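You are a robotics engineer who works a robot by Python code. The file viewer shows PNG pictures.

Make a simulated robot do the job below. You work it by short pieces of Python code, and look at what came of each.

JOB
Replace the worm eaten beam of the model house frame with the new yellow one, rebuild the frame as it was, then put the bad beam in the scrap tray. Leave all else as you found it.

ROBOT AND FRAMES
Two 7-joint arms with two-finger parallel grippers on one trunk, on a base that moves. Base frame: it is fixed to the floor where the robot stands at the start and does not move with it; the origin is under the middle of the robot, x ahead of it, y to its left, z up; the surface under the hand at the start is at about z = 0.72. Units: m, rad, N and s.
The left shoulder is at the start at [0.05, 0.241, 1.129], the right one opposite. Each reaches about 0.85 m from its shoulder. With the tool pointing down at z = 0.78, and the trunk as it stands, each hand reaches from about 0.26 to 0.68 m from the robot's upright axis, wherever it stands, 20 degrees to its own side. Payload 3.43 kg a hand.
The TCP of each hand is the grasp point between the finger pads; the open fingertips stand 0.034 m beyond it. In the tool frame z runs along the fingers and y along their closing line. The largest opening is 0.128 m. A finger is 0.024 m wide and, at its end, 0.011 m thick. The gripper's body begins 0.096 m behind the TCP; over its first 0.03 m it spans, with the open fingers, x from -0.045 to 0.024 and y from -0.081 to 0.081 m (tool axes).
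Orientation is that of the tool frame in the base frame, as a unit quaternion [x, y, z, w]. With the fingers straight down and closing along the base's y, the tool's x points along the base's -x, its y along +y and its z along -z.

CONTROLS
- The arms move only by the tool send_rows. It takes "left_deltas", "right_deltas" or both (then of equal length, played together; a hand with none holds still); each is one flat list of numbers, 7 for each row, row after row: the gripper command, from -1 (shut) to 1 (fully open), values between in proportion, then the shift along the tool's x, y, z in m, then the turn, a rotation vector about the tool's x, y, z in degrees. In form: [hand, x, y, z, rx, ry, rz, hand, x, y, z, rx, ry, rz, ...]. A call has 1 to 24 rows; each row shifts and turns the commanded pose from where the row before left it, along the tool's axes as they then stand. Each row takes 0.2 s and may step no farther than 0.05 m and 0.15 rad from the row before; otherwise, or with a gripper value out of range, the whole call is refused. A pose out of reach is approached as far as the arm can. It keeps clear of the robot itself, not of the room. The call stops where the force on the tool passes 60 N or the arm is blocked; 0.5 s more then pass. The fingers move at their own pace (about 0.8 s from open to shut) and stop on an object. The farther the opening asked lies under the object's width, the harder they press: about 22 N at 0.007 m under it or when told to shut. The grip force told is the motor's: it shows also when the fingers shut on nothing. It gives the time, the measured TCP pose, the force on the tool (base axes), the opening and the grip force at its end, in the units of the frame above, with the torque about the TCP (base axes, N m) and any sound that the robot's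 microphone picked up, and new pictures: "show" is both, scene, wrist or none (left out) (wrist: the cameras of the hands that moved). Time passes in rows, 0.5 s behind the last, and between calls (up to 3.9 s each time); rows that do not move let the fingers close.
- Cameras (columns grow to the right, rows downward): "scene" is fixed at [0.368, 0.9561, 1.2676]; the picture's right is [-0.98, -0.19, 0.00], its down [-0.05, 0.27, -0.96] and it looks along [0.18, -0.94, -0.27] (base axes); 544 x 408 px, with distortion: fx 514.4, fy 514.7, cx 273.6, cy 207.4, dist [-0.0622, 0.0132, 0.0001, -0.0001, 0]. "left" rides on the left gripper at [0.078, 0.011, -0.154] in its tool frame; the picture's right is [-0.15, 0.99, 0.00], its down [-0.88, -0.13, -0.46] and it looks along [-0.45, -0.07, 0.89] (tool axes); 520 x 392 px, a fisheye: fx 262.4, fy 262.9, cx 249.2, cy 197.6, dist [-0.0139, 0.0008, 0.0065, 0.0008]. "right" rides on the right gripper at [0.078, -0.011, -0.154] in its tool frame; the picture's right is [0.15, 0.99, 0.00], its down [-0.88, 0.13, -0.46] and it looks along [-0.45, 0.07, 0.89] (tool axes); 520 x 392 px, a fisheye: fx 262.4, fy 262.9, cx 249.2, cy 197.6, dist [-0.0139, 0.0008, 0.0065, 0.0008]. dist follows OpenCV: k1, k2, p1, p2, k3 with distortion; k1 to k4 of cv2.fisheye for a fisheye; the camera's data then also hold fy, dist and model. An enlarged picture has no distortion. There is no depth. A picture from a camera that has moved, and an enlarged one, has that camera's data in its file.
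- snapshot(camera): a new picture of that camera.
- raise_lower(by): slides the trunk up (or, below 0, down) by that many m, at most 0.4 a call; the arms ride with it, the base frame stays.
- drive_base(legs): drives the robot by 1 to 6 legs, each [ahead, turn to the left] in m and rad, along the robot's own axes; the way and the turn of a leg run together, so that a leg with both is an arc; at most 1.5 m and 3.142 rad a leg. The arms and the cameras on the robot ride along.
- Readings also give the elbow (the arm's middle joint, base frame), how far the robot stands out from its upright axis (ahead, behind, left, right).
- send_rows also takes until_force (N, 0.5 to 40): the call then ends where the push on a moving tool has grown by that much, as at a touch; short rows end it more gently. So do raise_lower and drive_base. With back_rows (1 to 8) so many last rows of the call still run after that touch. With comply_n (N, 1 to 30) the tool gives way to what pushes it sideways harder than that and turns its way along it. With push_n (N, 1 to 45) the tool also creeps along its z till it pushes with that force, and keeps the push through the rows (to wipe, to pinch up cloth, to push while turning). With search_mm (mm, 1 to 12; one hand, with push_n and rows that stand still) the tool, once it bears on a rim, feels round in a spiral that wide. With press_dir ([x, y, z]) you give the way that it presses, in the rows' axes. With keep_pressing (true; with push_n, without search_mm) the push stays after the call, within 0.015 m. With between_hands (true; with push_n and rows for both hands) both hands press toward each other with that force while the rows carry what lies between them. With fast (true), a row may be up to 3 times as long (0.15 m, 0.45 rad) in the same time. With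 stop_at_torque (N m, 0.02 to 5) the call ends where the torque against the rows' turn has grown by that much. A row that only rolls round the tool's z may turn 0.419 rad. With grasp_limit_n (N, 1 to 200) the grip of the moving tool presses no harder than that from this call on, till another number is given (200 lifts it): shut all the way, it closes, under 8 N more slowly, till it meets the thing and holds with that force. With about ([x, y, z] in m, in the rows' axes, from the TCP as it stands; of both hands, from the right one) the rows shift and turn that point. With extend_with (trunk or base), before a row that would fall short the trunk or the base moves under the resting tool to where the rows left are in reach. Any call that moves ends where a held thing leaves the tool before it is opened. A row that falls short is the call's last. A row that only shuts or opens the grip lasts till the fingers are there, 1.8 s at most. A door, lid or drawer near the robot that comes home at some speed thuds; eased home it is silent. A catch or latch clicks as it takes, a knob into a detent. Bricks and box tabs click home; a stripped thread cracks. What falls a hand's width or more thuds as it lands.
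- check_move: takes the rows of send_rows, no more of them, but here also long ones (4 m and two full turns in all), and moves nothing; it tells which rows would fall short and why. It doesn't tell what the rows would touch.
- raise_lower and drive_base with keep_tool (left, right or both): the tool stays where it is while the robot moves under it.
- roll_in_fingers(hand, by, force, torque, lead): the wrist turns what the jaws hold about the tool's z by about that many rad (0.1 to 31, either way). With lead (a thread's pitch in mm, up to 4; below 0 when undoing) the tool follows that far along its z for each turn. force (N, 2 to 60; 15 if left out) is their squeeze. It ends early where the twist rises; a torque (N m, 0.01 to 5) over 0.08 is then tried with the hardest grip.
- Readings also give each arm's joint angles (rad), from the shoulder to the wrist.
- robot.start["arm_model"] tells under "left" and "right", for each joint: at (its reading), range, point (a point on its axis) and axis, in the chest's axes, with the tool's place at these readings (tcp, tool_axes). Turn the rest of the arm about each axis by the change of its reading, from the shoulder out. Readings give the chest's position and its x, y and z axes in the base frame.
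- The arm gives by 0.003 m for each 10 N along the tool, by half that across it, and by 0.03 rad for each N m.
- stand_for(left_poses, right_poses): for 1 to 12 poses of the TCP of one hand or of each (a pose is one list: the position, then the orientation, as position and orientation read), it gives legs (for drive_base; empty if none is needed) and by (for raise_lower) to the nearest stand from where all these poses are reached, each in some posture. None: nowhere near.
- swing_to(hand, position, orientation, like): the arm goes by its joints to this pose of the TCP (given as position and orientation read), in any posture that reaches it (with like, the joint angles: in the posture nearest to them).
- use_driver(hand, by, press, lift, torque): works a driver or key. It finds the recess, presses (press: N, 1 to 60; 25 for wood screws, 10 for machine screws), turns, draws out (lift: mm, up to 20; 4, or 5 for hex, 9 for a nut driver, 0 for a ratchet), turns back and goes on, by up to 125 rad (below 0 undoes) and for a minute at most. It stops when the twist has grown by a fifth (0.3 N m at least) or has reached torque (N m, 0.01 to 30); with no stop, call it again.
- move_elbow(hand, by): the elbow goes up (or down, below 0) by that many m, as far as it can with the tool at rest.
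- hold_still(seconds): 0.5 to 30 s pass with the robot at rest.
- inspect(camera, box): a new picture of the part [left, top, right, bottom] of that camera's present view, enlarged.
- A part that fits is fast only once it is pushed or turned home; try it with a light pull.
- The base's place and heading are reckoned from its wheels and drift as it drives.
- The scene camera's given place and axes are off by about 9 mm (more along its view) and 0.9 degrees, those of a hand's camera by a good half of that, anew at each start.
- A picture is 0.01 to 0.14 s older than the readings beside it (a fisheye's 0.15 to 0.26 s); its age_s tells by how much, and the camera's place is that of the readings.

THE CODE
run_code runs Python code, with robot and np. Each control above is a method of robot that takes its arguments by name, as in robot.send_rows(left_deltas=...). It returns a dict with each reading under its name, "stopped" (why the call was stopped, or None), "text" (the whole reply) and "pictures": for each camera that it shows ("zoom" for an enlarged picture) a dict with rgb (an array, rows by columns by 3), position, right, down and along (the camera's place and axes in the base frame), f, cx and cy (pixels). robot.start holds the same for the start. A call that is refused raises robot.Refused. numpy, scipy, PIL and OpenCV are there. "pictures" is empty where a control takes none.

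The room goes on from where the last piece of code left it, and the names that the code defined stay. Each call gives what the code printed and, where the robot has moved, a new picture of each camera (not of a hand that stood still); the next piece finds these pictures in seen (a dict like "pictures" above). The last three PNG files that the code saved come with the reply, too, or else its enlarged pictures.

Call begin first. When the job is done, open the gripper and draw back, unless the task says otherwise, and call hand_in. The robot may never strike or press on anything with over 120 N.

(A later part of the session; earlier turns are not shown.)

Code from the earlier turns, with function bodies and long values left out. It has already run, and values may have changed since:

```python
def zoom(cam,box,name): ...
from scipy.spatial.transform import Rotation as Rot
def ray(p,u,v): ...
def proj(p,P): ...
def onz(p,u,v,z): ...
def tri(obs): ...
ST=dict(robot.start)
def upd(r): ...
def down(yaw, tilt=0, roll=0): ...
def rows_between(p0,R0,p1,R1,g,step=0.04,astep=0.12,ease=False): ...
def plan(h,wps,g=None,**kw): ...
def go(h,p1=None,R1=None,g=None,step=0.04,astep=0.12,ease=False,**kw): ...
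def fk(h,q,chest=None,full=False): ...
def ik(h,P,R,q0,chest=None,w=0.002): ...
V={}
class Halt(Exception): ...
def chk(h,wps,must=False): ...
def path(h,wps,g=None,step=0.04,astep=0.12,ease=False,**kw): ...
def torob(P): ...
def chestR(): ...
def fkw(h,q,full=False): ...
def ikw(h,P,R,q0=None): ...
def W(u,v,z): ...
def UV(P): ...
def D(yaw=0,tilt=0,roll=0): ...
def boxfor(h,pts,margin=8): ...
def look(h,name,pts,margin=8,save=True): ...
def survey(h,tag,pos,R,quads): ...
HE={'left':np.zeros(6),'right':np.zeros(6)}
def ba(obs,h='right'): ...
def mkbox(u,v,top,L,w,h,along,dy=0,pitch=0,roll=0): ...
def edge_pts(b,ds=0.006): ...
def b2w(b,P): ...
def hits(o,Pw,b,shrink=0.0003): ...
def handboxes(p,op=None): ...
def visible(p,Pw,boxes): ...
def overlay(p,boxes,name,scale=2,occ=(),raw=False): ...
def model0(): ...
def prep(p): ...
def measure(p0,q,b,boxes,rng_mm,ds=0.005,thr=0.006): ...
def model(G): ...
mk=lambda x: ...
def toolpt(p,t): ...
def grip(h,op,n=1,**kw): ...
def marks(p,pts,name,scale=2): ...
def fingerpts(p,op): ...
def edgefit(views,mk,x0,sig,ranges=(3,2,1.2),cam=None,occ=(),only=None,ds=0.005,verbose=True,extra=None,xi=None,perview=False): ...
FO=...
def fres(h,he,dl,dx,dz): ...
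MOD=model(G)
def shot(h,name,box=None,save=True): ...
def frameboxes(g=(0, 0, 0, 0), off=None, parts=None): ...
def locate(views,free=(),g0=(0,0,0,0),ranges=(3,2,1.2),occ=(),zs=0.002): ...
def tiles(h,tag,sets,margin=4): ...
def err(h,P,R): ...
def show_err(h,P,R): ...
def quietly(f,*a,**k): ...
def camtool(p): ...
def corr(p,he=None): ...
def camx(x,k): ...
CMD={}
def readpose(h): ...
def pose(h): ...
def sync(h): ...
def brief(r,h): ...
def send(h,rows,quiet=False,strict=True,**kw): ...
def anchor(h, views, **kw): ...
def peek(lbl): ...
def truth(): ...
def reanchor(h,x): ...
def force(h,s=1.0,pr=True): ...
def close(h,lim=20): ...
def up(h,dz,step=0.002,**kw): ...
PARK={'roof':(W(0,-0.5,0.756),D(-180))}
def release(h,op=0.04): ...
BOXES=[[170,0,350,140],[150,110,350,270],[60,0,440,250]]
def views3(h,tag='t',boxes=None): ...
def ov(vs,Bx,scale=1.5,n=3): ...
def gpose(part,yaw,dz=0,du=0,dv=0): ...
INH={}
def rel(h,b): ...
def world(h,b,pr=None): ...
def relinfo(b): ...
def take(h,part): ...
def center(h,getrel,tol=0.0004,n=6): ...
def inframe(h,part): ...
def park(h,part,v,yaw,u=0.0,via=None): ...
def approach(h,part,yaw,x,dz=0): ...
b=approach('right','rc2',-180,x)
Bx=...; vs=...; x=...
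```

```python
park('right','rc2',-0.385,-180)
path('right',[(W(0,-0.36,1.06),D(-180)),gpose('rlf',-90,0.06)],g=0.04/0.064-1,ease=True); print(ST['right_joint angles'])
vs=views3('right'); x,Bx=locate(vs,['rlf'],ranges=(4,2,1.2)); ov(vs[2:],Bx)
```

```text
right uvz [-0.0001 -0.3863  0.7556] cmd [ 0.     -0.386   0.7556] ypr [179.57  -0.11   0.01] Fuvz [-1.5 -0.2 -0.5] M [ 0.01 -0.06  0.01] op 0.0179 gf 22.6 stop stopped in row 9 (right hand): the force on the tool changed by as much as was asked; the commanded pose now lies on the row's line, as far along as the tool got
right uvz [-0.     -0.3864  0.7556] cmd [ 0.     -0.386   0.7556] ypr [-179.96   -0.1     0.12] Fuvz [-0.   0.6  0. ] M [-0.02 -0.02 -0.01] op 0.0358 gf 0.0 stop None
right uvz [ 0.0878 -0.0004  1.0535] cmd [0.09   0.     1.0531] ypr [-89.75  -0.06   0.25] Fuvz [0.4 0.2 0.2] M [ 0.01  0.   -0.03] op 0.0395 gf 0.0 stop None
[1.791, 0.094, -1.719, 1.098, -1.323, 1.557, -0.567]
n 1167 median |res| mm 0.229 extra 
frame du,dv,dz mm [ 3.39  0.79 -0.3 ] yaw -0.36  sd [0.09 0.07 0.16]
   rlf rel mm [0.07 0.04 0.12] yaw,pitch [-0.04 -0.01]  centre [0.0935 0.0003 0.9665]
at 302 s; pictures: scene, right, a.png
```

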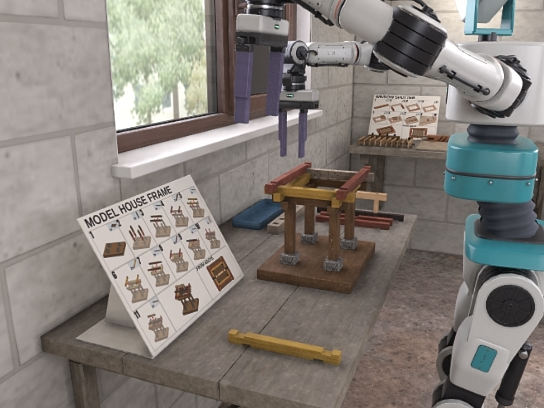

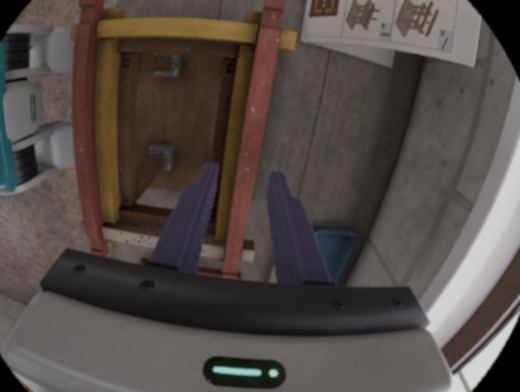

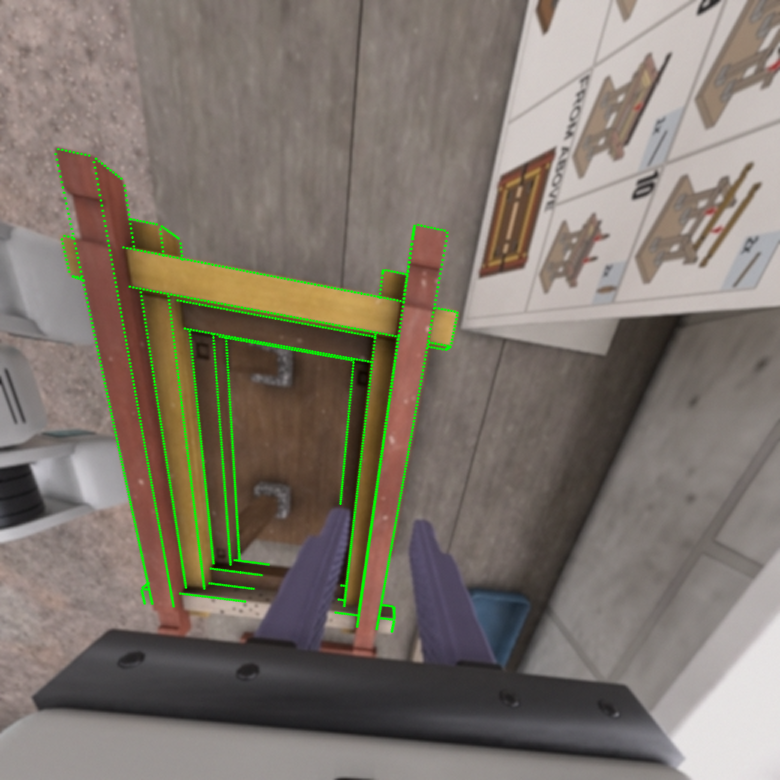

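```python
def syncR(h):
    p=dict(robot.snapshot(camera=h)['pictures'][h]); p['cam']=h
    t2,R2=camtool(p); t1,R1=readpose(h)
    CMD[h]=(CMD[h][0],Rot.concatenate([R1,R2]).mean())
def views3(h,tag='t',boxes=None):
    upd(robot.hold_still(seconds=0.7)); syncR(h); out=[]
    for i,b in enumerate(boxes or BOXES):
        shot(h,tag+'abcdef'[i],b,save=False); out.append(tag+'abcdef'[i])
    return out
vs=views3('right'); x,Bx=locate(vs,['rlf'],g0=x[:4])
b=approach('right','rlf',-90,x)
if abs(b['c'][1])<0.0006:
    vs,x,Bx=take('right','rlf')
zoom('scene',[245,110,385,215],'c.png');
```

```text
n 1165 median |res| mm 0.238 extra 
frame du,dv,dz mm [ 3.86  0.34 -0.88] yaw -0.12  sd [0.08 0.07 0.16]
   rlf rel mm [-0.05  0.18  0.14] yaw,pitch [-0.01 -0.01]  centre [0.0938 0.0003 0.9659]
in tool: c mm [-1.39 -0.31 25.77] yaw -0.03 pitch -0.02 roll 0.16
  Fuvz [-0.44 -0.9   0.1 ] M [0.016 0.023 0.01 ] op 0.0177 gf 4.4 []
  Fuvz [-0.29 -0.05  0.2 ] M [-0.023  0.016 -0.03 ] op 0.0176 gf 21.5 []
n 849 median |res| mm 0.182 extra 
frame du,dv,dz mm [0.01 0.21 0.25] yaw -0.16  sd [0.12 0.07 0.17]
   rlf rel mm [-0.07  0.04  0.08] yaw,pitch [-0.06 -0.02]  centre [ 0.0899 -0.      0.967 ]
in tool: c mm [-1.51 -0.16 25.53] yaw -0.05 pitch -0.03 roll 0.07
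right uvz [0.0928 0.001  1.0055] cmd [0.0901 0.0016 1.0043] ypr [-90.24   0.02   0.16] Fuvz [-0.3  0.3 -0.7] M [-0.01 -0.02 -0.02] op 0.0176 gf 21.3 stop None
  Fuvz [ 0.64 -0.19 -1.2 ] M [-0.014 -0.033 -0.01 ] op 0.0176 gf 21.8 []
at 316 s; pictures: scene, right, c.png
```

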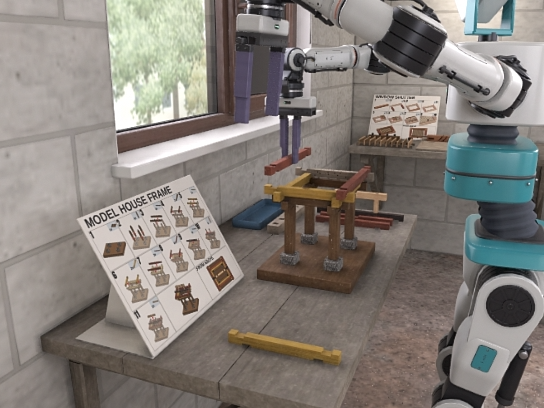

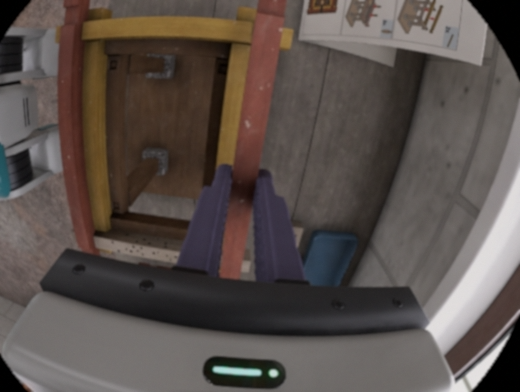

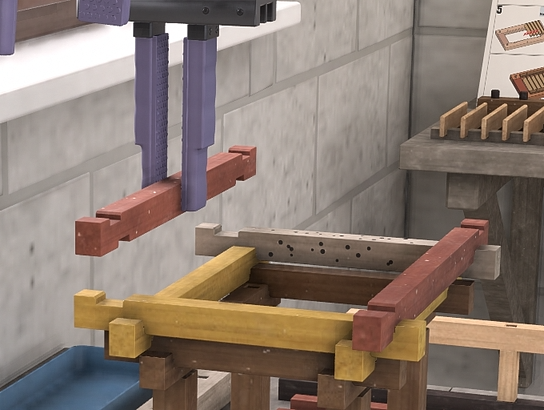

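```python
up('right',0.025,0.0125,quiet=True)
park('right','rlf',-0.335,-180)
path('right',[(W(0,-0.32,1.06),D(-180)),gpose('rln',-90,0.06)],g=0.04/0.064-1,ease=True); print(ST['right_joint angles'])
vs=views3('right'); x,Bx=locate(vs,['rln'],ranges=(4,3,2,1.2)); ov(vs[2:],Bx)
```

```text
right uvz [ 0.0011 -0.3339  0.7558] cmd [ 0.0001 -0.3339  0.756 ] ypr [-179.96   -0.01   -0.11] Fuvz [ 0.4 -0.5  0.5] M [-0.03  0.05 -0.03] op 0.0176 gf 21.9 stop stopped in row 10 (right hand): the force on the tool changed by as much as was asked; the commanded pose now lies on the row's line, as far along as the tool got
right uvz [ 0.0012 -0.334   0.7558] cmd [ 0.0001 -0.3339  0.756 ] ypr [-179.96   -0.01   -0.11] Fuvz [0.  0.5 0.1] M [-0.01 -0.02  0.  ] op 0.0355 gf 0.0 stop None
right uvz [-0.0887 -0.0012  1.0528] cmd [-0.09   -0.      1.0531] ypr [-90.24  -0.15   0.18] Fuvz [0. 0. 0.] M [ 0.03 -0.01 -0.02] op 0.0401 gf 0.1 stop None
[1.857, 0.279, -1.667, 1.874, -1.311, 1.477, 0.019]
n 1221 median |res| mm 0.233 extra 
frame du,dv,dz mm [-0.77  1.73  0.15] yaw -0.19  sd [0.08 0.06 0.17]
   rln rel mm [-0.06  0.27 -0.03] yaw,pitch [-0.08  0.  ]  centre [-0.0908  0.0023  0.9668]
at 342 s; pictures: scene, right, a.png
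```

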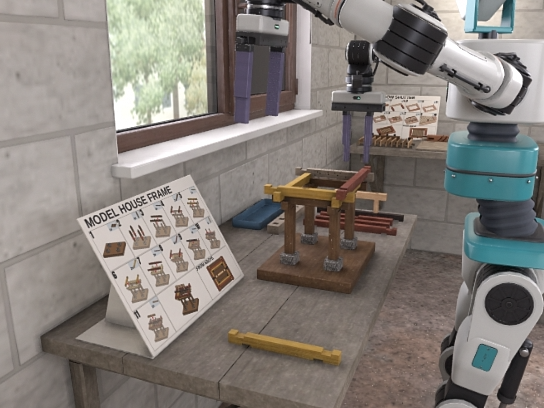

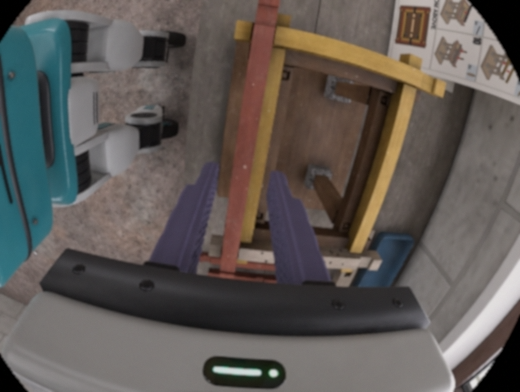

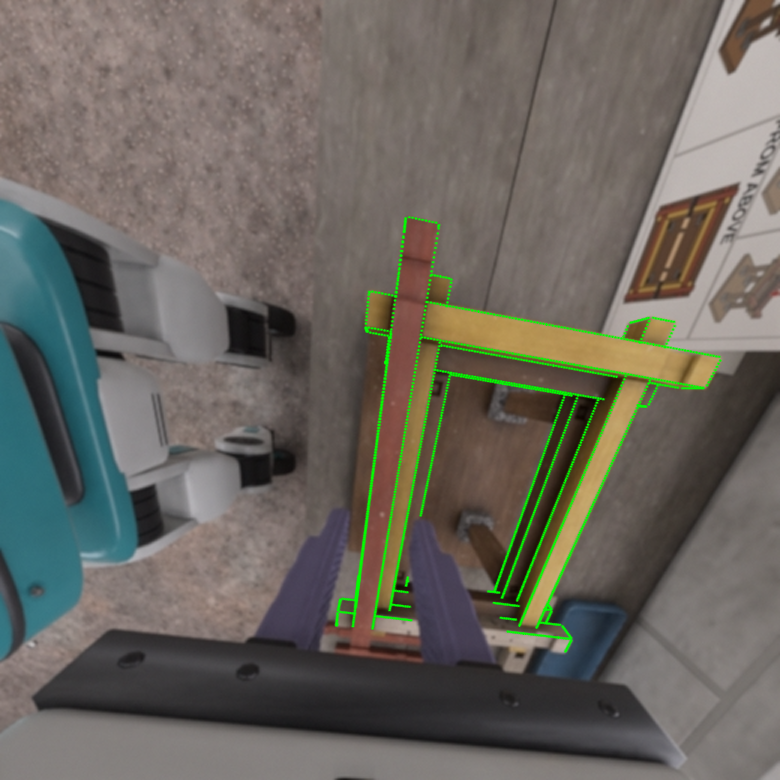

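```python
b=approach('right','rln',-90,x)
if abs(b['c'][1])<0.0006:
    vs,x,Bx=take('right','rln')
zoom('scene',[255,110,395,215],'c.png');
```

```text
in tool: c mm [-0.4  -0.25 26.77] yaw 0.14 pitch -0.10 roll 0.07
  Fuvz [0.12 0.43 0.5 ] M [ 0.021 -0.006 -0.04 ] op 0.0181 gf 4.9 []
  Fuvz [ 0.44 -0.73  0.  ] M [-0.002  0.01   0.   ] op 0.018 gf 21.6 []
n 799 median |res| mm 0.182 extra 
frame du,dv,dz mm [-0.12 -0.41  0.13] yaw -0.27  sd [0.13 0.07 0.2 ]
   rln rel mm [ 0.15  0.24 -0.06] yaw,pitch [-0.  0.]  centre [-0.09    0.0003  0.9667]
in tool: c mm [-0.4  -0.17 26.69] yaw 0.08 pitch -0.10 roll 0.07
right uvz [-0.0881  0.0015  1.0044] cmd [-0.0897  0.0007  1.0053] ypr [-90.24  -0.15   0.18] Fuvz [-0.2  0.5 -0.7] M [-0.    0.01 -0.02] op 0.018 gf 21.7 stop None
  Fuvz [-0.62 -0.52 -1.6 ] M [ 0.004 -0.02   0.   ] op 0.018 gf 21.5 []
at 355 s; pictures: scene, right, c.png
```

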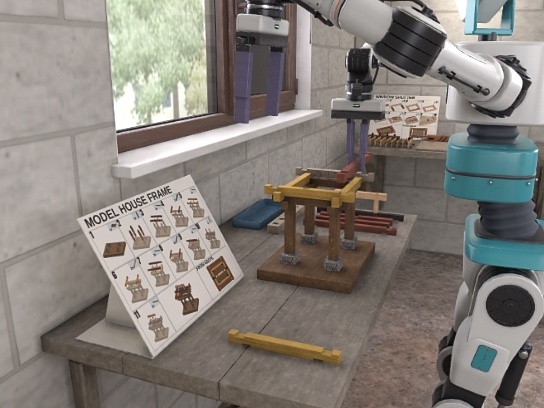

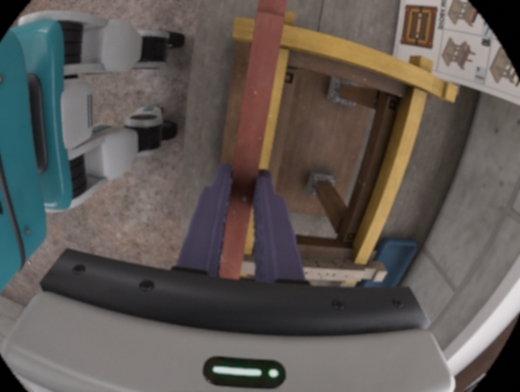

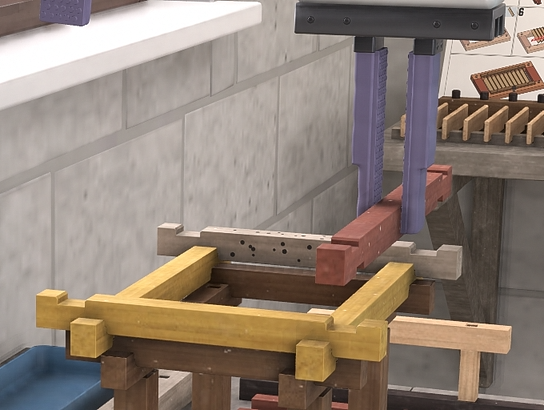

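```python
up('right',0.025,0.0125,quiet=True)
z=pose('right')[0][2]
park('right','rln',-0.285,-180,via=[(W(0,-0.1,z),D(-90))])
path('right',[(W(0,-0.36,1.0),D(-180))],ease=True)
```

```text
right uvz [-0.0014 -0.2852  0.7586] cmd [-0.0016 -0.2849  0.7578] ypr [179.92  -0.14  -0.22] Fuvz [ 0.2 -0.8 -0.3] M [-0.03  0.11  0.03] op 0.018 gf 21.2 stop stopped in row 8 (right hand): the force on the tool changed by as much as was asked; the commanded pose now lies on the row's line, as far along as the tool got
right uvz [-0.0015 -0.2848  0.7585] cmd [-0.0016 -0.2849  0.7578] ypr [179.92  -0.14  -0.22] Fuvz [-0.4  0.2  0.1] M [0.02 0.   0.01] op 0.0357 gf 0.0 stop None
right uvz [-0.0006 -0.3601  1.0005] cmd [ 0.   -0.36  1.  ] ypr [179.92  -0.03  -0.34] Fuvz [ 0.1 -0.5  0.1] M [0.02 0.   0.  ] op 0.0357 gf 0.1 stop None
at 375 s; pictures: scene, right
```

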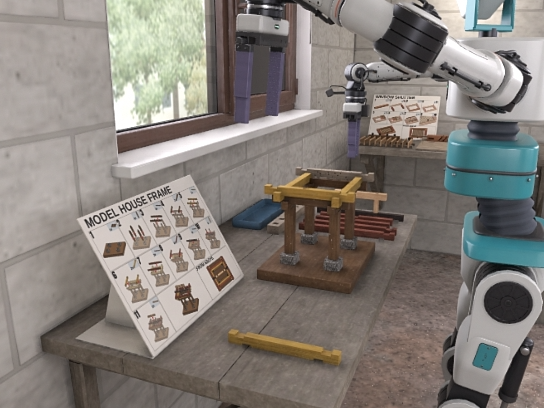

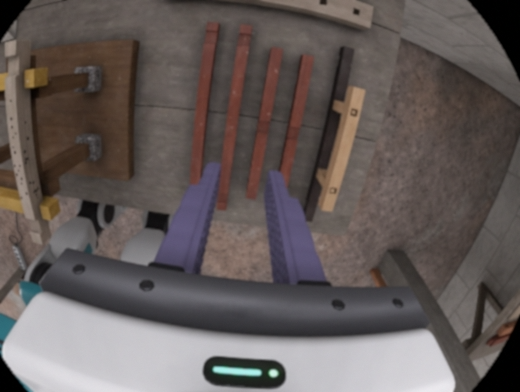

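```python
path('right',[(W(-0.02,-0.47,1.05),D(-180))],ease=True,quiet=True)
sync('left'); print(UV(pose('left')[0]),ST['left_joint angles'])
for P in [W(0,-0.12,1.04),W(0,0.05,1.1),W(-0.02,0.31,0.756),W(-0.05,0.47,0.756)]:
    q,e,m=ikw('left',P,D(0)); print(UV(P),np.round(q,2),round(e,4))
print(chk('left',[(W(0,0.1,1.13),D(0)),(W(0,-0.12,1.04),D(0)),(W(0,-0.12,0.98),D(0)),(W(0,-0.12,1.04),D(0)),(W(-0.02,0.31,1.04),D(0)),(W(-0.02,0.31,0.756),D(0)),(W(-0.05,0.47,0.756),D(0))]))
print(chk('left',[(W(0,0.3,1.13),D(90)),(W(0,0.1,1.13),D(180)),(W(0,-0.12,1.04),D(180)),(W(0,-0.12,0.98),D(180)),(W(0,-0.12,1.04),D(180)),(W(-0.02,0.31,1.04),D(180)),(W(-0.02,0.31,0.756),D(180)),(W(-0.05,0.47,0.756),D(180))]))
```

```text
[0.0022 0.4253 1.2005] [2.023, 1.112, -1.534, 1.497, -1.424, 1.946, -2.749]
[-0.   -0.12  1.04] [ 1.76 -0.22 -1.69  1.08 -1.33  1.52 -1.88] 0.0
[-0.    0.05  1.1 ] [ 2.01  0.3  -1.82  1.57 -1.15  1.47 -1.96] 0.0
[-0.02   0.31   0.756] [ 1.12  0.9  -1.72  1.57 -1.89  1.08 -2.39] 0.0
[-0.05   0.47   0.756] [ 1.09  1.17 -1.72  1.44 -1.7   0.96 -2.85] 0.0
True
True
at 377 s; pictures: scene, right
```

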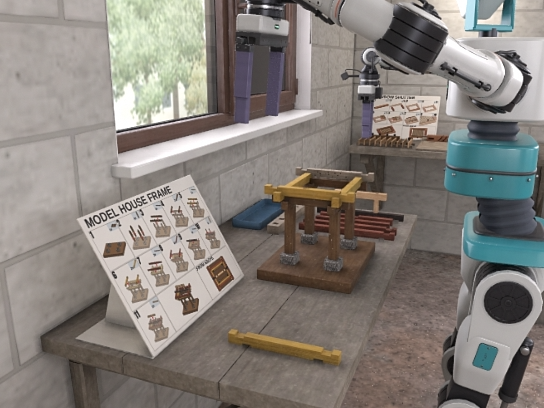

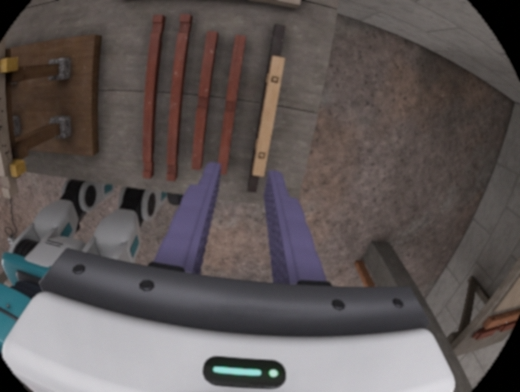

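```python
path('left',[(W(-0.03,0.40,0.98),D(0))],ease=True)
for nm,op in(('g1',0.09),('g2',0.03)):
    r=grip('left',op,3,quiet=True); upd(robot.hold_still(seconds=0.6)); o=ST['left_opening']; syncR('left')
    tp,tR=pose('left'); pp=dict(tp=tp,tR=tR)
    p=look('left',nm,fingerpts(pp,o),10,save=False)
    marks(p,fingerpts(p,o),nm+'.png')
    print(o,2*proj(corr(p),[toolpt(p,[sx*0.012,sy*o/2,0.034]) for sy in(-1,1) for sx in(1,-1)]),p['f'])
```

```text
left uvz [-0.0281  0.3991  0.9802] cmd [-0.03  0.4   0.98] ypr [-0.19 -0.1   0.12] Fuvz [ 0.5 -0.  -0.2] M [-0.04 -0.03 -0.01] op 0.1279 gf 0.1 stop None
0.0899 [[181.7998 389.0084]
 [223.6832 544.9511]
 [849.1317 295.3189]
 [857.138  460.6848]] 742.4
0.0301 [[280.3034 205.6921]
 [340.6644 514.6904]
 [714.4739 144.7372]
 [752.8025 459.865 ]] 1442.9
at 384 s; pictures: scene, left, g1.png, g2.png
```

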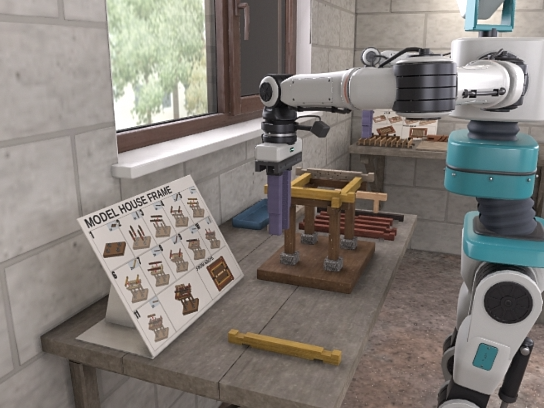

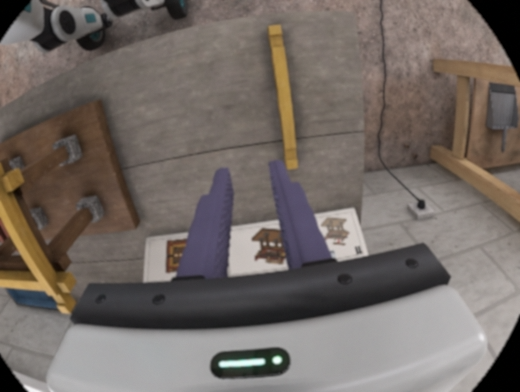

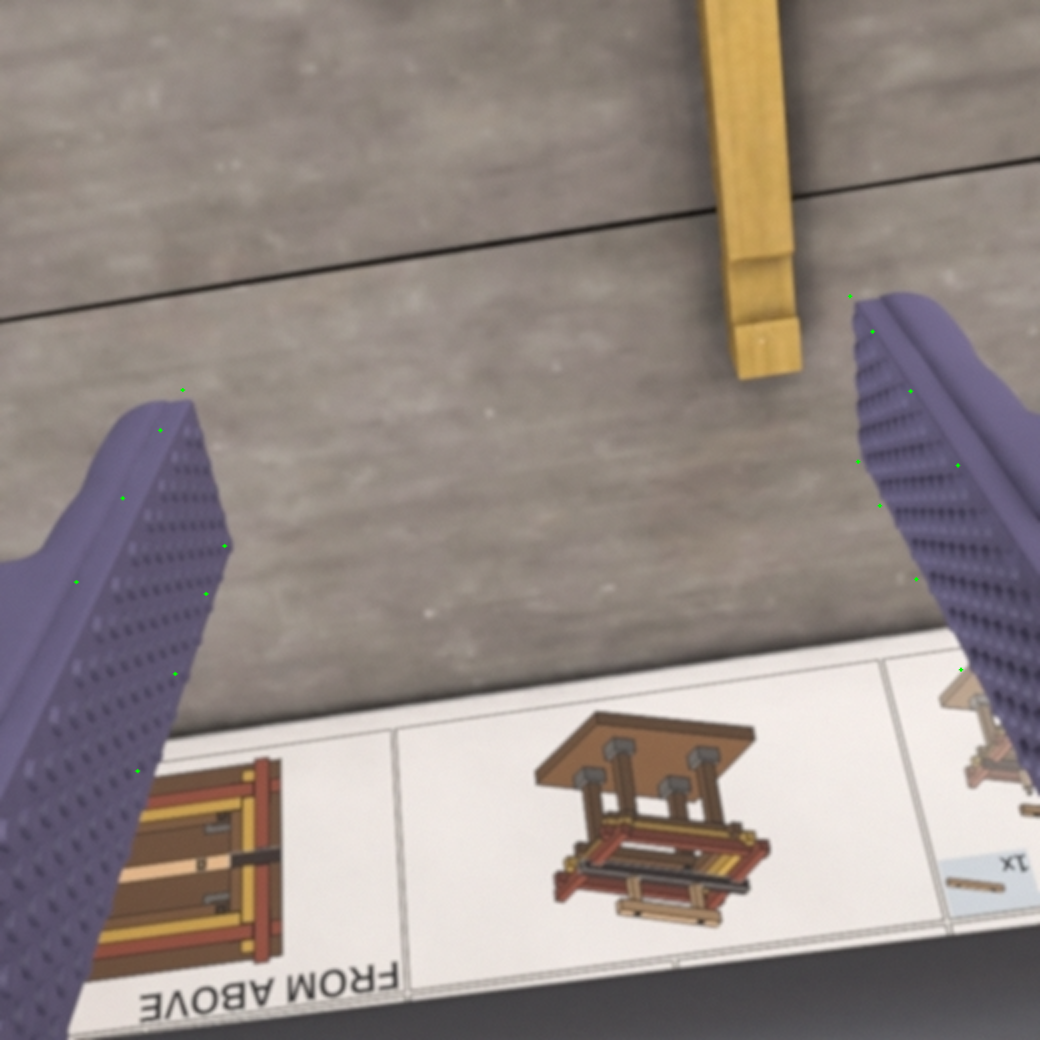

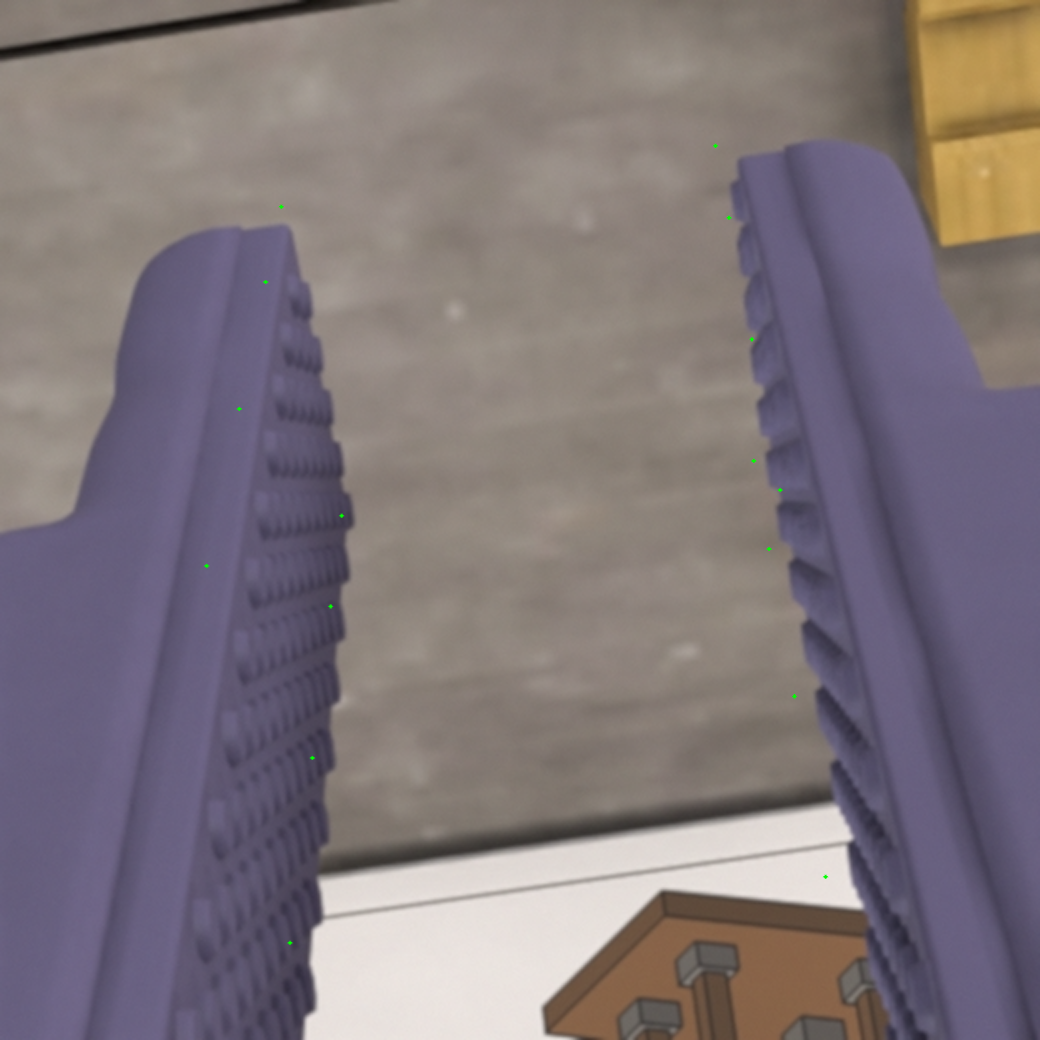

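```python
FO['left']=[('g1',-1,1,(191,399)),('g1',1,1,(854,302)),('g2',-1,1,(289,224)),('g2',1,1,(738,157)),('g1',-1,-1,(232,547)),('g1',1,-1,(863,460))]
def lview(tag,P,R):
    path('left',[(P,R)],ease=True,quiet=True); upd(robot.hold_still(seconds=0.7)); sync('left')
    look('left',tag+'a',[W(u,v,0.96) for u in(-.11,.11) for v in(0.0,0.14)],4,save=False)
    look('left',tag+'b',[W(u,v,0.96) for u in(-.11,.11) for v in(-.14,0.0)],4,save=False)
    print(tag,ST['left_joint angles'])
path('left',[(W(-0.03,0.38,1.1),D(0))],g=1,ease=True,quiet=True)
lview('L1',W(0.0,0.12,1.10),D(90,-5))
lview('L2',W(0.0,0.02,1.10),D(180))
lview('L3',W(0.0,-0.02,1.10),D(262))
lview('L4',W(0.0,0.10,1.08),D(265,20))
lview('L5',W(0.0,0.05,1.17),D(90))
lview('L6',W(0.02,-0.02,1.09),D(0))
lv=[k for k in V if k[0]=='L']; tags=sorted(set(k[:2] for k in lv))
x0=[0]*4+[0]*7+[0.0016,-0.0003,-0.0002]+[0]*(6*len(tags))
sg=[0.003]*3+[0.5]+[0.004]*3+[0.008]*3+[0.003]+[0.0002,0.0002,0.0003]+([0.0006]*3+[0.0012]*3)*len(tags)
x,sd=edgefit(lv,lambda x:frameboxes(x[:4]),x0,sg,cam=camx,ds=0.010,ranges=(6,4,3,2,1.2),extra=lambda x:fres('left',x[4:11],*x[11:14]))
he=x[4:11]; print(x[:4],he[:3],np.degrees(he[3:6]),he[6],x[11:14],sd[:11])
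for i,tg in enumerate(tags):
    e=x[14+6*i:20+6*i]; print(tg,np.round(e[:3]*1000,1),np.round(np.degrees(e[3:]),2))
HE['left']=he.copy()
ov(['L6a','L4b','L2b'],frameboxes(x[:4]))
```

```text
L1 [1.878, 0.576, -1.646, 1.709, -1.262, 1.552, -0.459]
L2 [2.016, 0.206, -1.813, 1.496, -1.126, 1.464, 1.197]
L3 [2.145, 0.038, -1.986, 1.389, -0.92, 1.354, 2.562]
L4 [2.075, 0.634, -2.004, 1.742, -0.949, 1.134, 2.374]
L5 [1.965, 0.281, -1.541, 1.456, -1.204, 1.751, -0.377]
L6 [1.765, 0.08, -1.52, 1.309, -1.398, 1.682, -1.913]
n 3290 median |res| mm 0.17 extra [ 0.5 -0.1  0.7  0.  -0.1 -0.4 -0.9  0.7 -0.1  0.3 -0.5 -0.3]
[ 0.0005  0.0003  0.0001 -0.1469] [ 0.0044 -0.0029 -0.0039] [-0.7013 -0.5544  0.108 ] -0.0004881955224617418 [ 0.0018 -0.0002 -0.0002] [0.0003 0.0003 0.0005 0.0868 0.0003 0.0003 0.0006 0.0011 0.001  0.0014 0.0016]
L1 [ 0.   0.4 -0.3] [0.03 0.01 0.03]
L2 [ 0.3 -0.4  0.6] [-0.03 -0.   -0.04]
L3 [ 0.2  0.4 -0.2] [ 0.02 -0.   -0.03]
L4 [-0.2 -0.   0.2] [-0.02  0.04 -0.  ]
L5 [-0.  -0.4  0.1] [-0.01  0.    0.01]
L6 [-0.2  0.  -0.5] [0.   0.01 0.02]
at 420 s; pictures: scene, left, a.png, b.png, c.png
```

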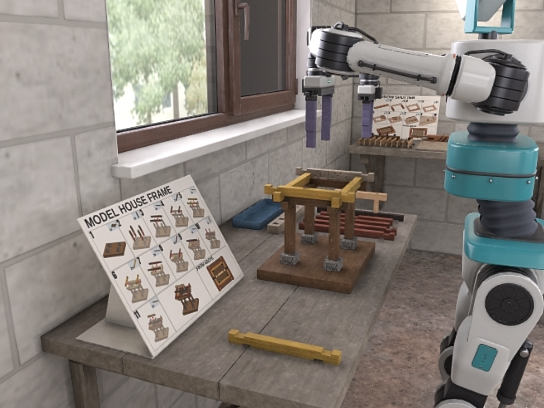

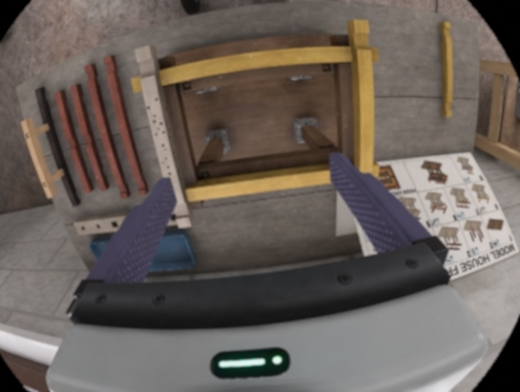

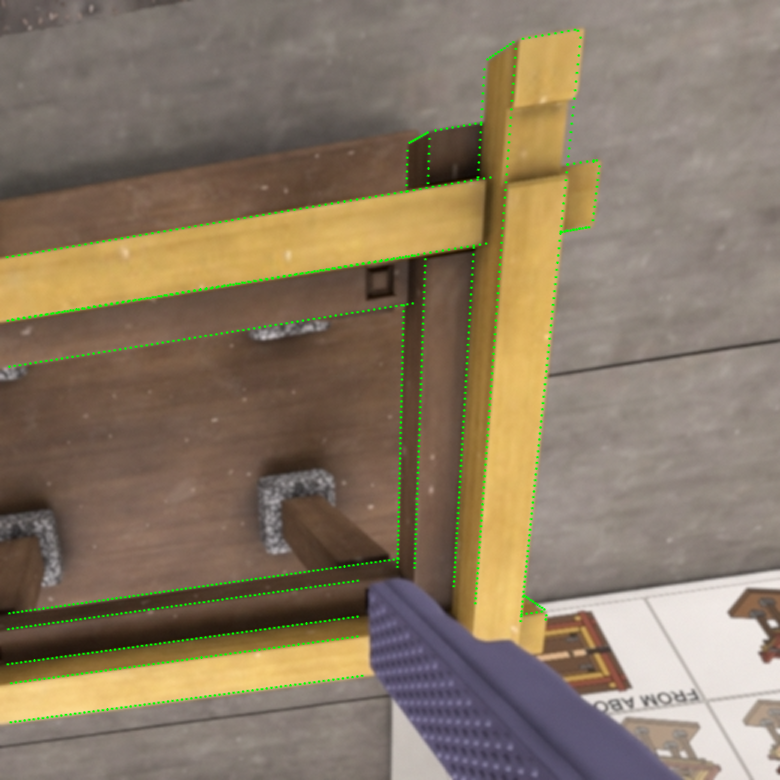

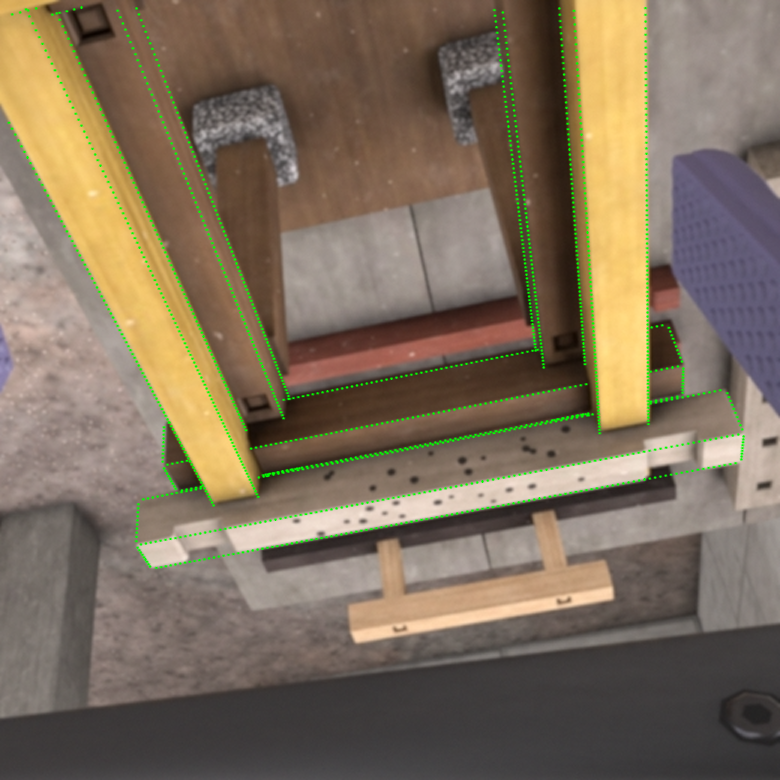

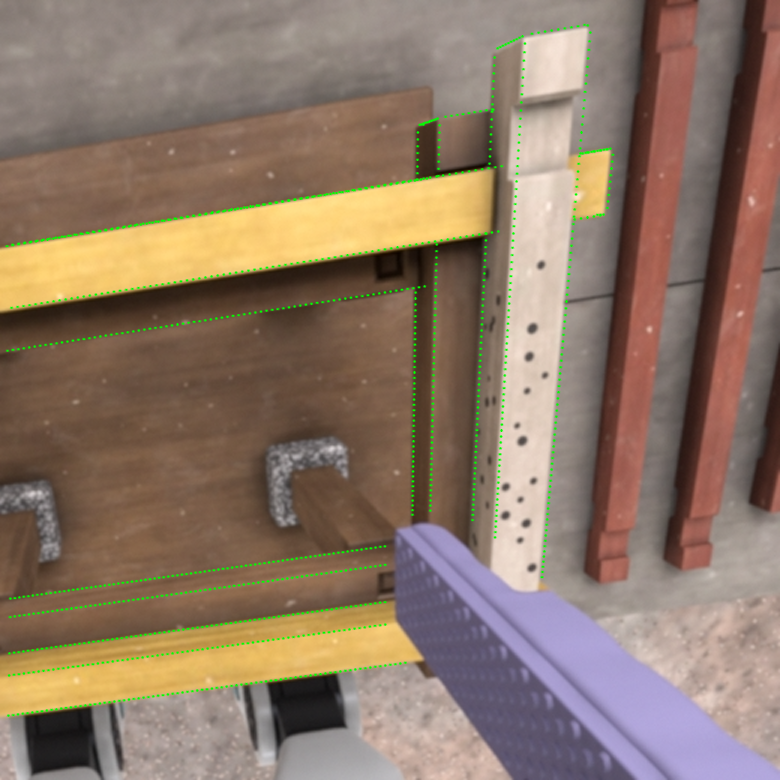

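```python
path('left',[gpose('bad',0,0.06)],g=0.04/0.064-1,ease=True)
vs=views3('left'); x,Bx=locate(vs,['bad'],ranges=(4,3,2,1.2)); ov(vs,Bx,n=2)
b=approach('left','bad',0,x)
zoom('scene',[255,120,395,225],'c.png');
```

```text
left uvz [ 0.0017 -0.1195  1.0394] cmd [ 0.     -0.12    1.0411] ypr [-0.08  0.34 -0.03] Fuvz [-0.4  0.  -0.5] M [ 0.02  0.02 -0.03] op 0.0399 gf 0.0 stop None
n 1105 median |res| mm 0.281 extra 
frame du,dv,dz mm [-1.35 -0.33  1.93] yaw -0.04  sd [0.07 0.12 0.15]
   bad rel mm [-0.13  0.38  0.17] yaw,pitch [-0.33  0.01]  centre [-0.0016 -0.1199  0.9568]
in tool: c mm [-1.44  1.32 27.7 ] yaw -0.16 pitch -0.16 roll 0.15
in tool: c mm [ 0.49  0.45 25.77] yaw -0.13 pitch -0.11 roll 0.15
in tool: c mm [-0.81 -0.14 25.85] yaw -0.12 pitch -0.25 roll 0.15
at 428 s; pictures: scene, left, a.png, b.png, c.png
```

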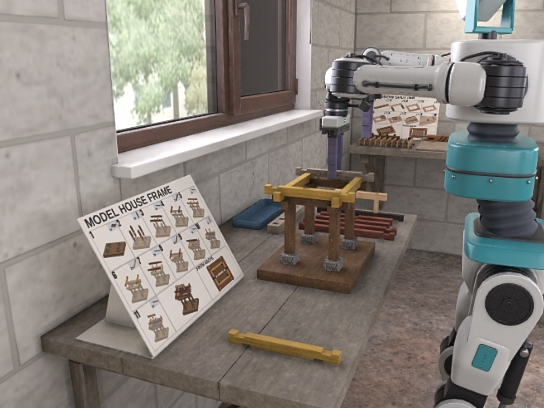

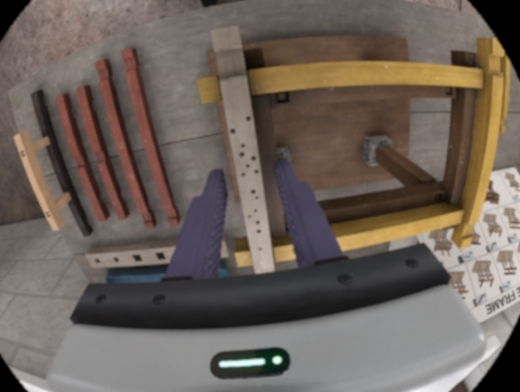

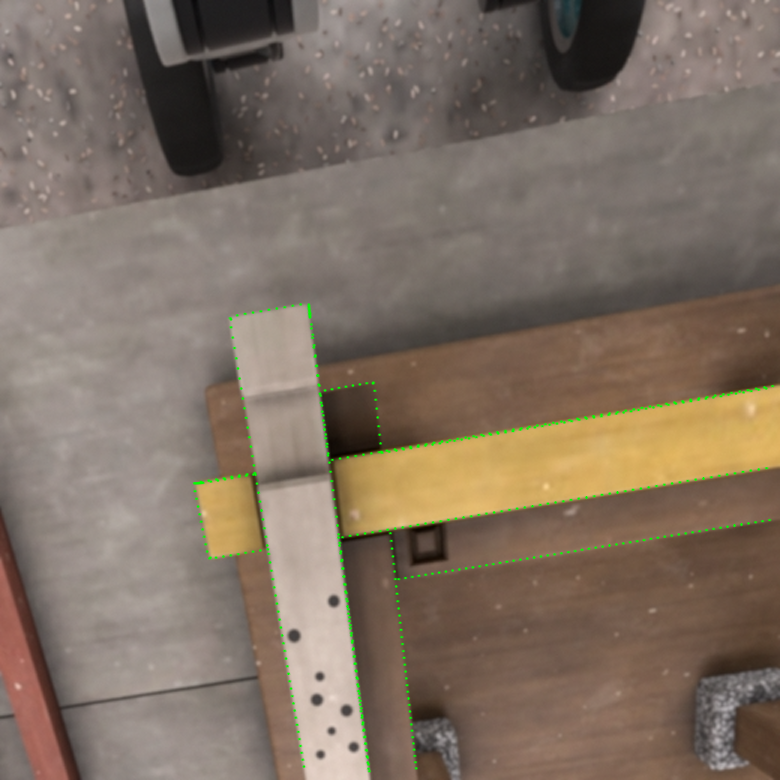

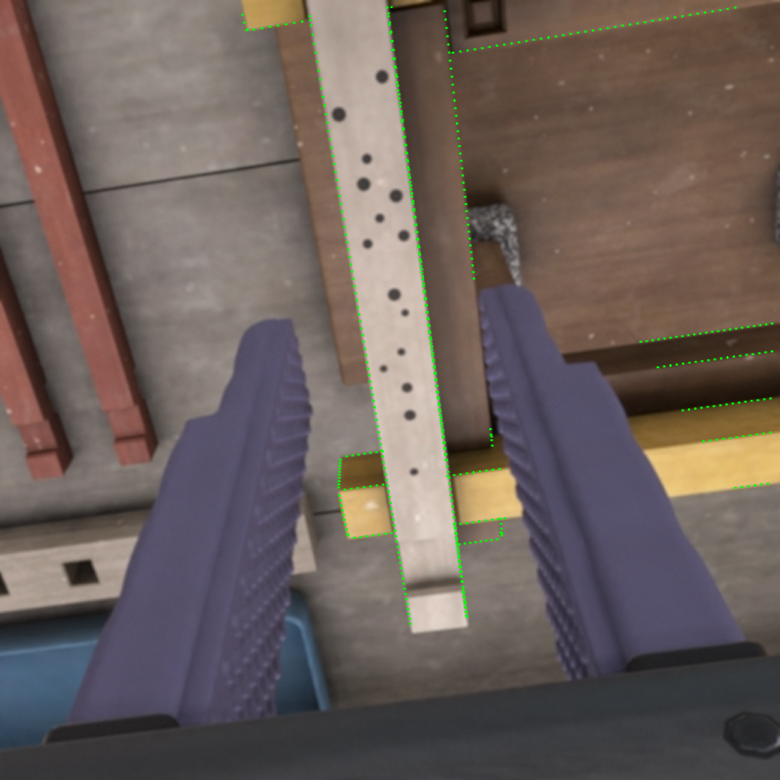

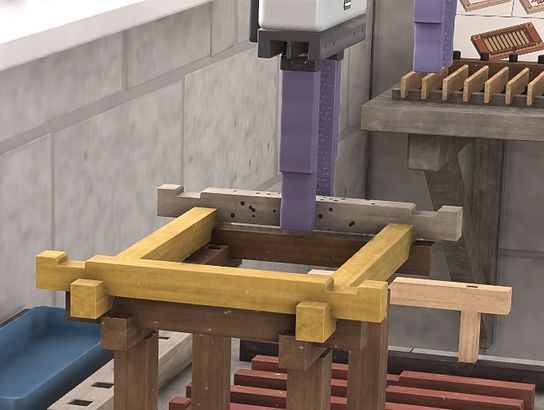

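```python
vs,x,Bx=take('left','bad')
for k in vs: V['badseat'+k[-1]]=V[k]
zoom('scene',[255,110,395,215],'c.png');
```

```text
Fuvz [1.13 0.51 0.3 ] M [-0.043  0.012  0.03 ] op 0.018 gf 4.5 []
  Fuvz [-0.57 -0.21 -0.4 ] M [ 0.008  0.012 -0.01 ] op 0.0173 gf 22.0 []
n 720 median |res| mm 0.214 extra 
frame du,dv,dz mm [-0.02  0.16  0.08] yaw 0.04  sd [0.07 0.16 0.15]
   bad rel mm [-0.23  0.25  0.15] yaw,pitch [-0.34  0.01]  centre [-0.0002 -0.1196  0.9549]
in tool: c mm [-0.86  0.08 25.81] yaw -0.07 pitch -0.26 roll 0.14
left uvz [ 0.0017 -0.119   0.9929] cmd [-0.0012 -0.1199  0.9926] ypr [-0.31 -0.1   0.12] Fuvz [ 0.7 -0.1 -0.1] M [-0.01  0.03  0.  ] op 0.0173 gf 21.6 stop None
  Fuvz [-0.71 -0.54 -0.2 ] M [0.008 0.012 0.01 ] op 0.0173 gf 21.4 []
at 438 s; pictures: scene, left, c.png
```

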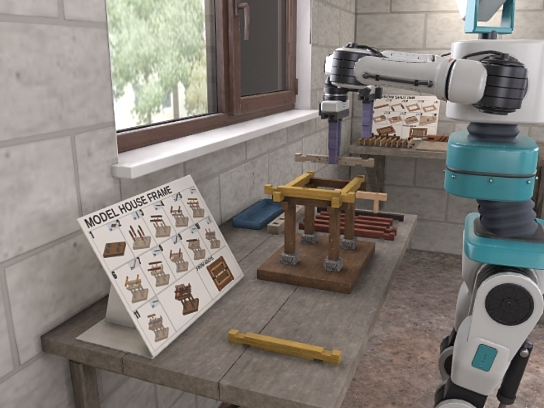

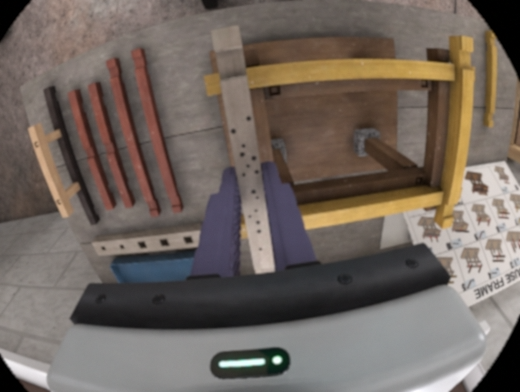

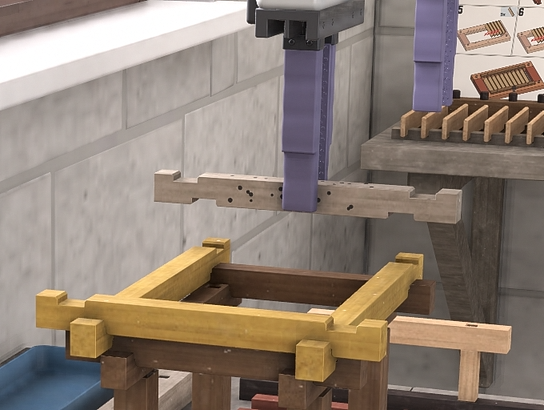

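```python
up('left',0.025,0.0125,quiet=True)
park('left','bad',0.31,0,u=-0.03)
path('left',[(W(-0.04,0.465,0.85),D(0))],g=0.045/0.064-1,ease=True)
vs=views3('left')
for k,n in zip(vs,'abc'): overlay(V[k],[],n+'.png',1)
```

```text
left uvz [-0.0286  0.3104  0.757 ] cmd [-0.0284  0.3105  0.7563] ypr [-0.08 -0.11  0.01] Fuvz [-0.2 -0.1  0.6] M [ 0.03 -0.07 -0.02] op 0.0175 gf 21.4 stop stopped in row 8 (left hand): the force on the tool changed by as much as was asked; the commanded pose now lies on the row's line, as far along as the tool got
left uvz [-0.0297  0.3094  0.7546] cmd [-0.0284  0.3105  0.7563] ypr [-0.08 -0.02 -0.23] Fuvz [ 0.3 -0.4 -1. ] M [ 0.02  0.01 -0.02] op 0.0354 gf 0.2 stop None
left uvz [-0.0399  0.4645  0.8504] cmd [-0.04   0.465  0.85 ] ypr [-0.08 -0.02 -0.23] Fuvz [ 0.  -0.1 -0.3] M [0.03 0.01 0.03] op 0.0457 gf 0.0 stop None
at 456 s; pictures: scene, left, a.png, b.png, c.png
```

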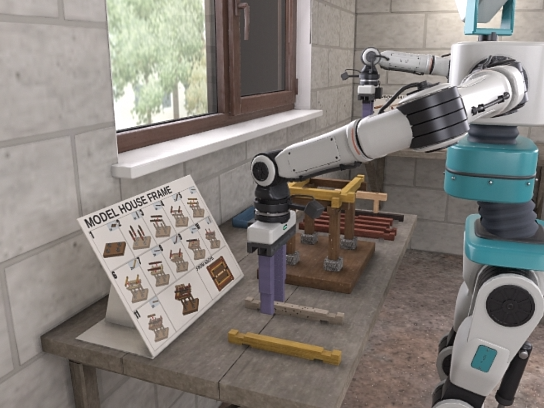

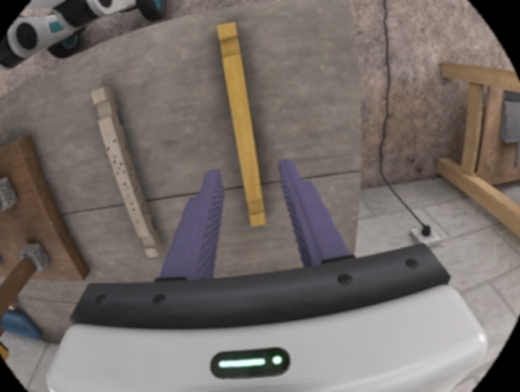

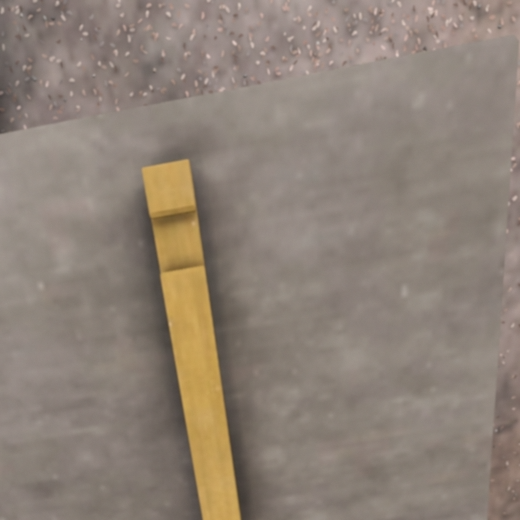

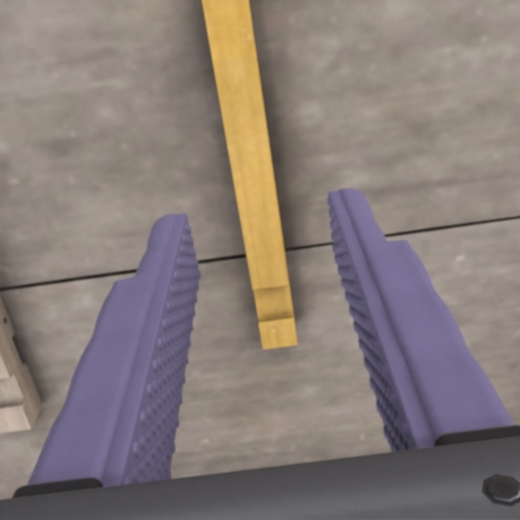

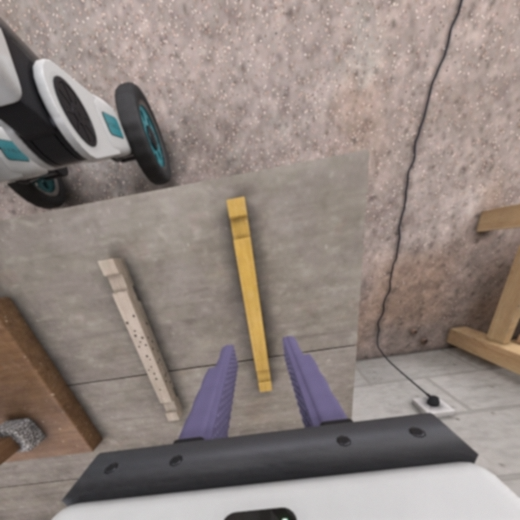

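```python
MOD['new']=list(MOD['bad'])
def ontable(vs,part,u,v,yaw=0,ranges=(3,2,1.2),occ=(),z=0.741):
    m=MOD[part]
    mk=lambda x:{part:mkbox(x[0],x[1],x[2],*m[3:6],'u',dy=x[3])}
    x,sd=edgefit(vs,mk,[u,v,z,yaw],[0.004,0.004,0.0015,2],ranges=ranges,ds=0.0025,occ=occ)
    print(part,np.round(x,4),np.round(sd[:3]*1000,2)); return x,mk(x)
e1=UV(onz(corr(V['ta']),165.5,163.5,0.741)); e2=UV(onz(corr(V['tb']),280,347.5,0.741)); print(e1,e2,np.linalg.norm(e2-e1))
for k,uv in(('ta',(173,211)),('ta',(183,269)),('tb',(272,287)),('tb',(276,320))): print('notch edge',UV(onz(corr(V[k]),*uv,0.741))[0]-(e1+e2)[0]/2)
c=(e1+e2)/2
xn,Bn=ontable(vs,'new',c[0],c[1],np.degrees(np.arctan2(*(e2-e1)[1::-1])))
path('left',[(W(xn[0],xn[1],0.80),D(xn[3]))],ease=True)
vs=views3('left'); xn,Bn=ontable(vs,'new',*xn[:2],xn[3],ranges=(4,2,1.2)); ov(vs,Bn,n=2)
```

```text
[-0.1749  0.4621  0.741 ] [0.0558 0.4615 0.741 ] 0.23073381250471175
notch edge -0.10052593092601825
notch edge -0.08101657168346599
notch edge 0.079756436289973
notch edge 0.09868517974399513
n 687 median |res| mm 0.152 extra 
new [-0.0602  0.4617  0.7422 -0.094 ] [0.2  0.04 0.43]
left uvz [-0.0622  0.4633  0.8003] cmd [-0.0602  0.4617  0.8   ] ypr [-0.08 -0.01 -0.11] Fuvz [-1.5 -1.1  0.2] M [0.02 0.01 0.01] op 0.0457 gf 0.0 stop None
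n 603 median |res| mm 0.049 extra 
new [-0.0579  0.4607  0.7428 -0.109 ] [0.28 0.05 0.9 ]
at 458 s; pictures: scene, left, a.png, b.png
```

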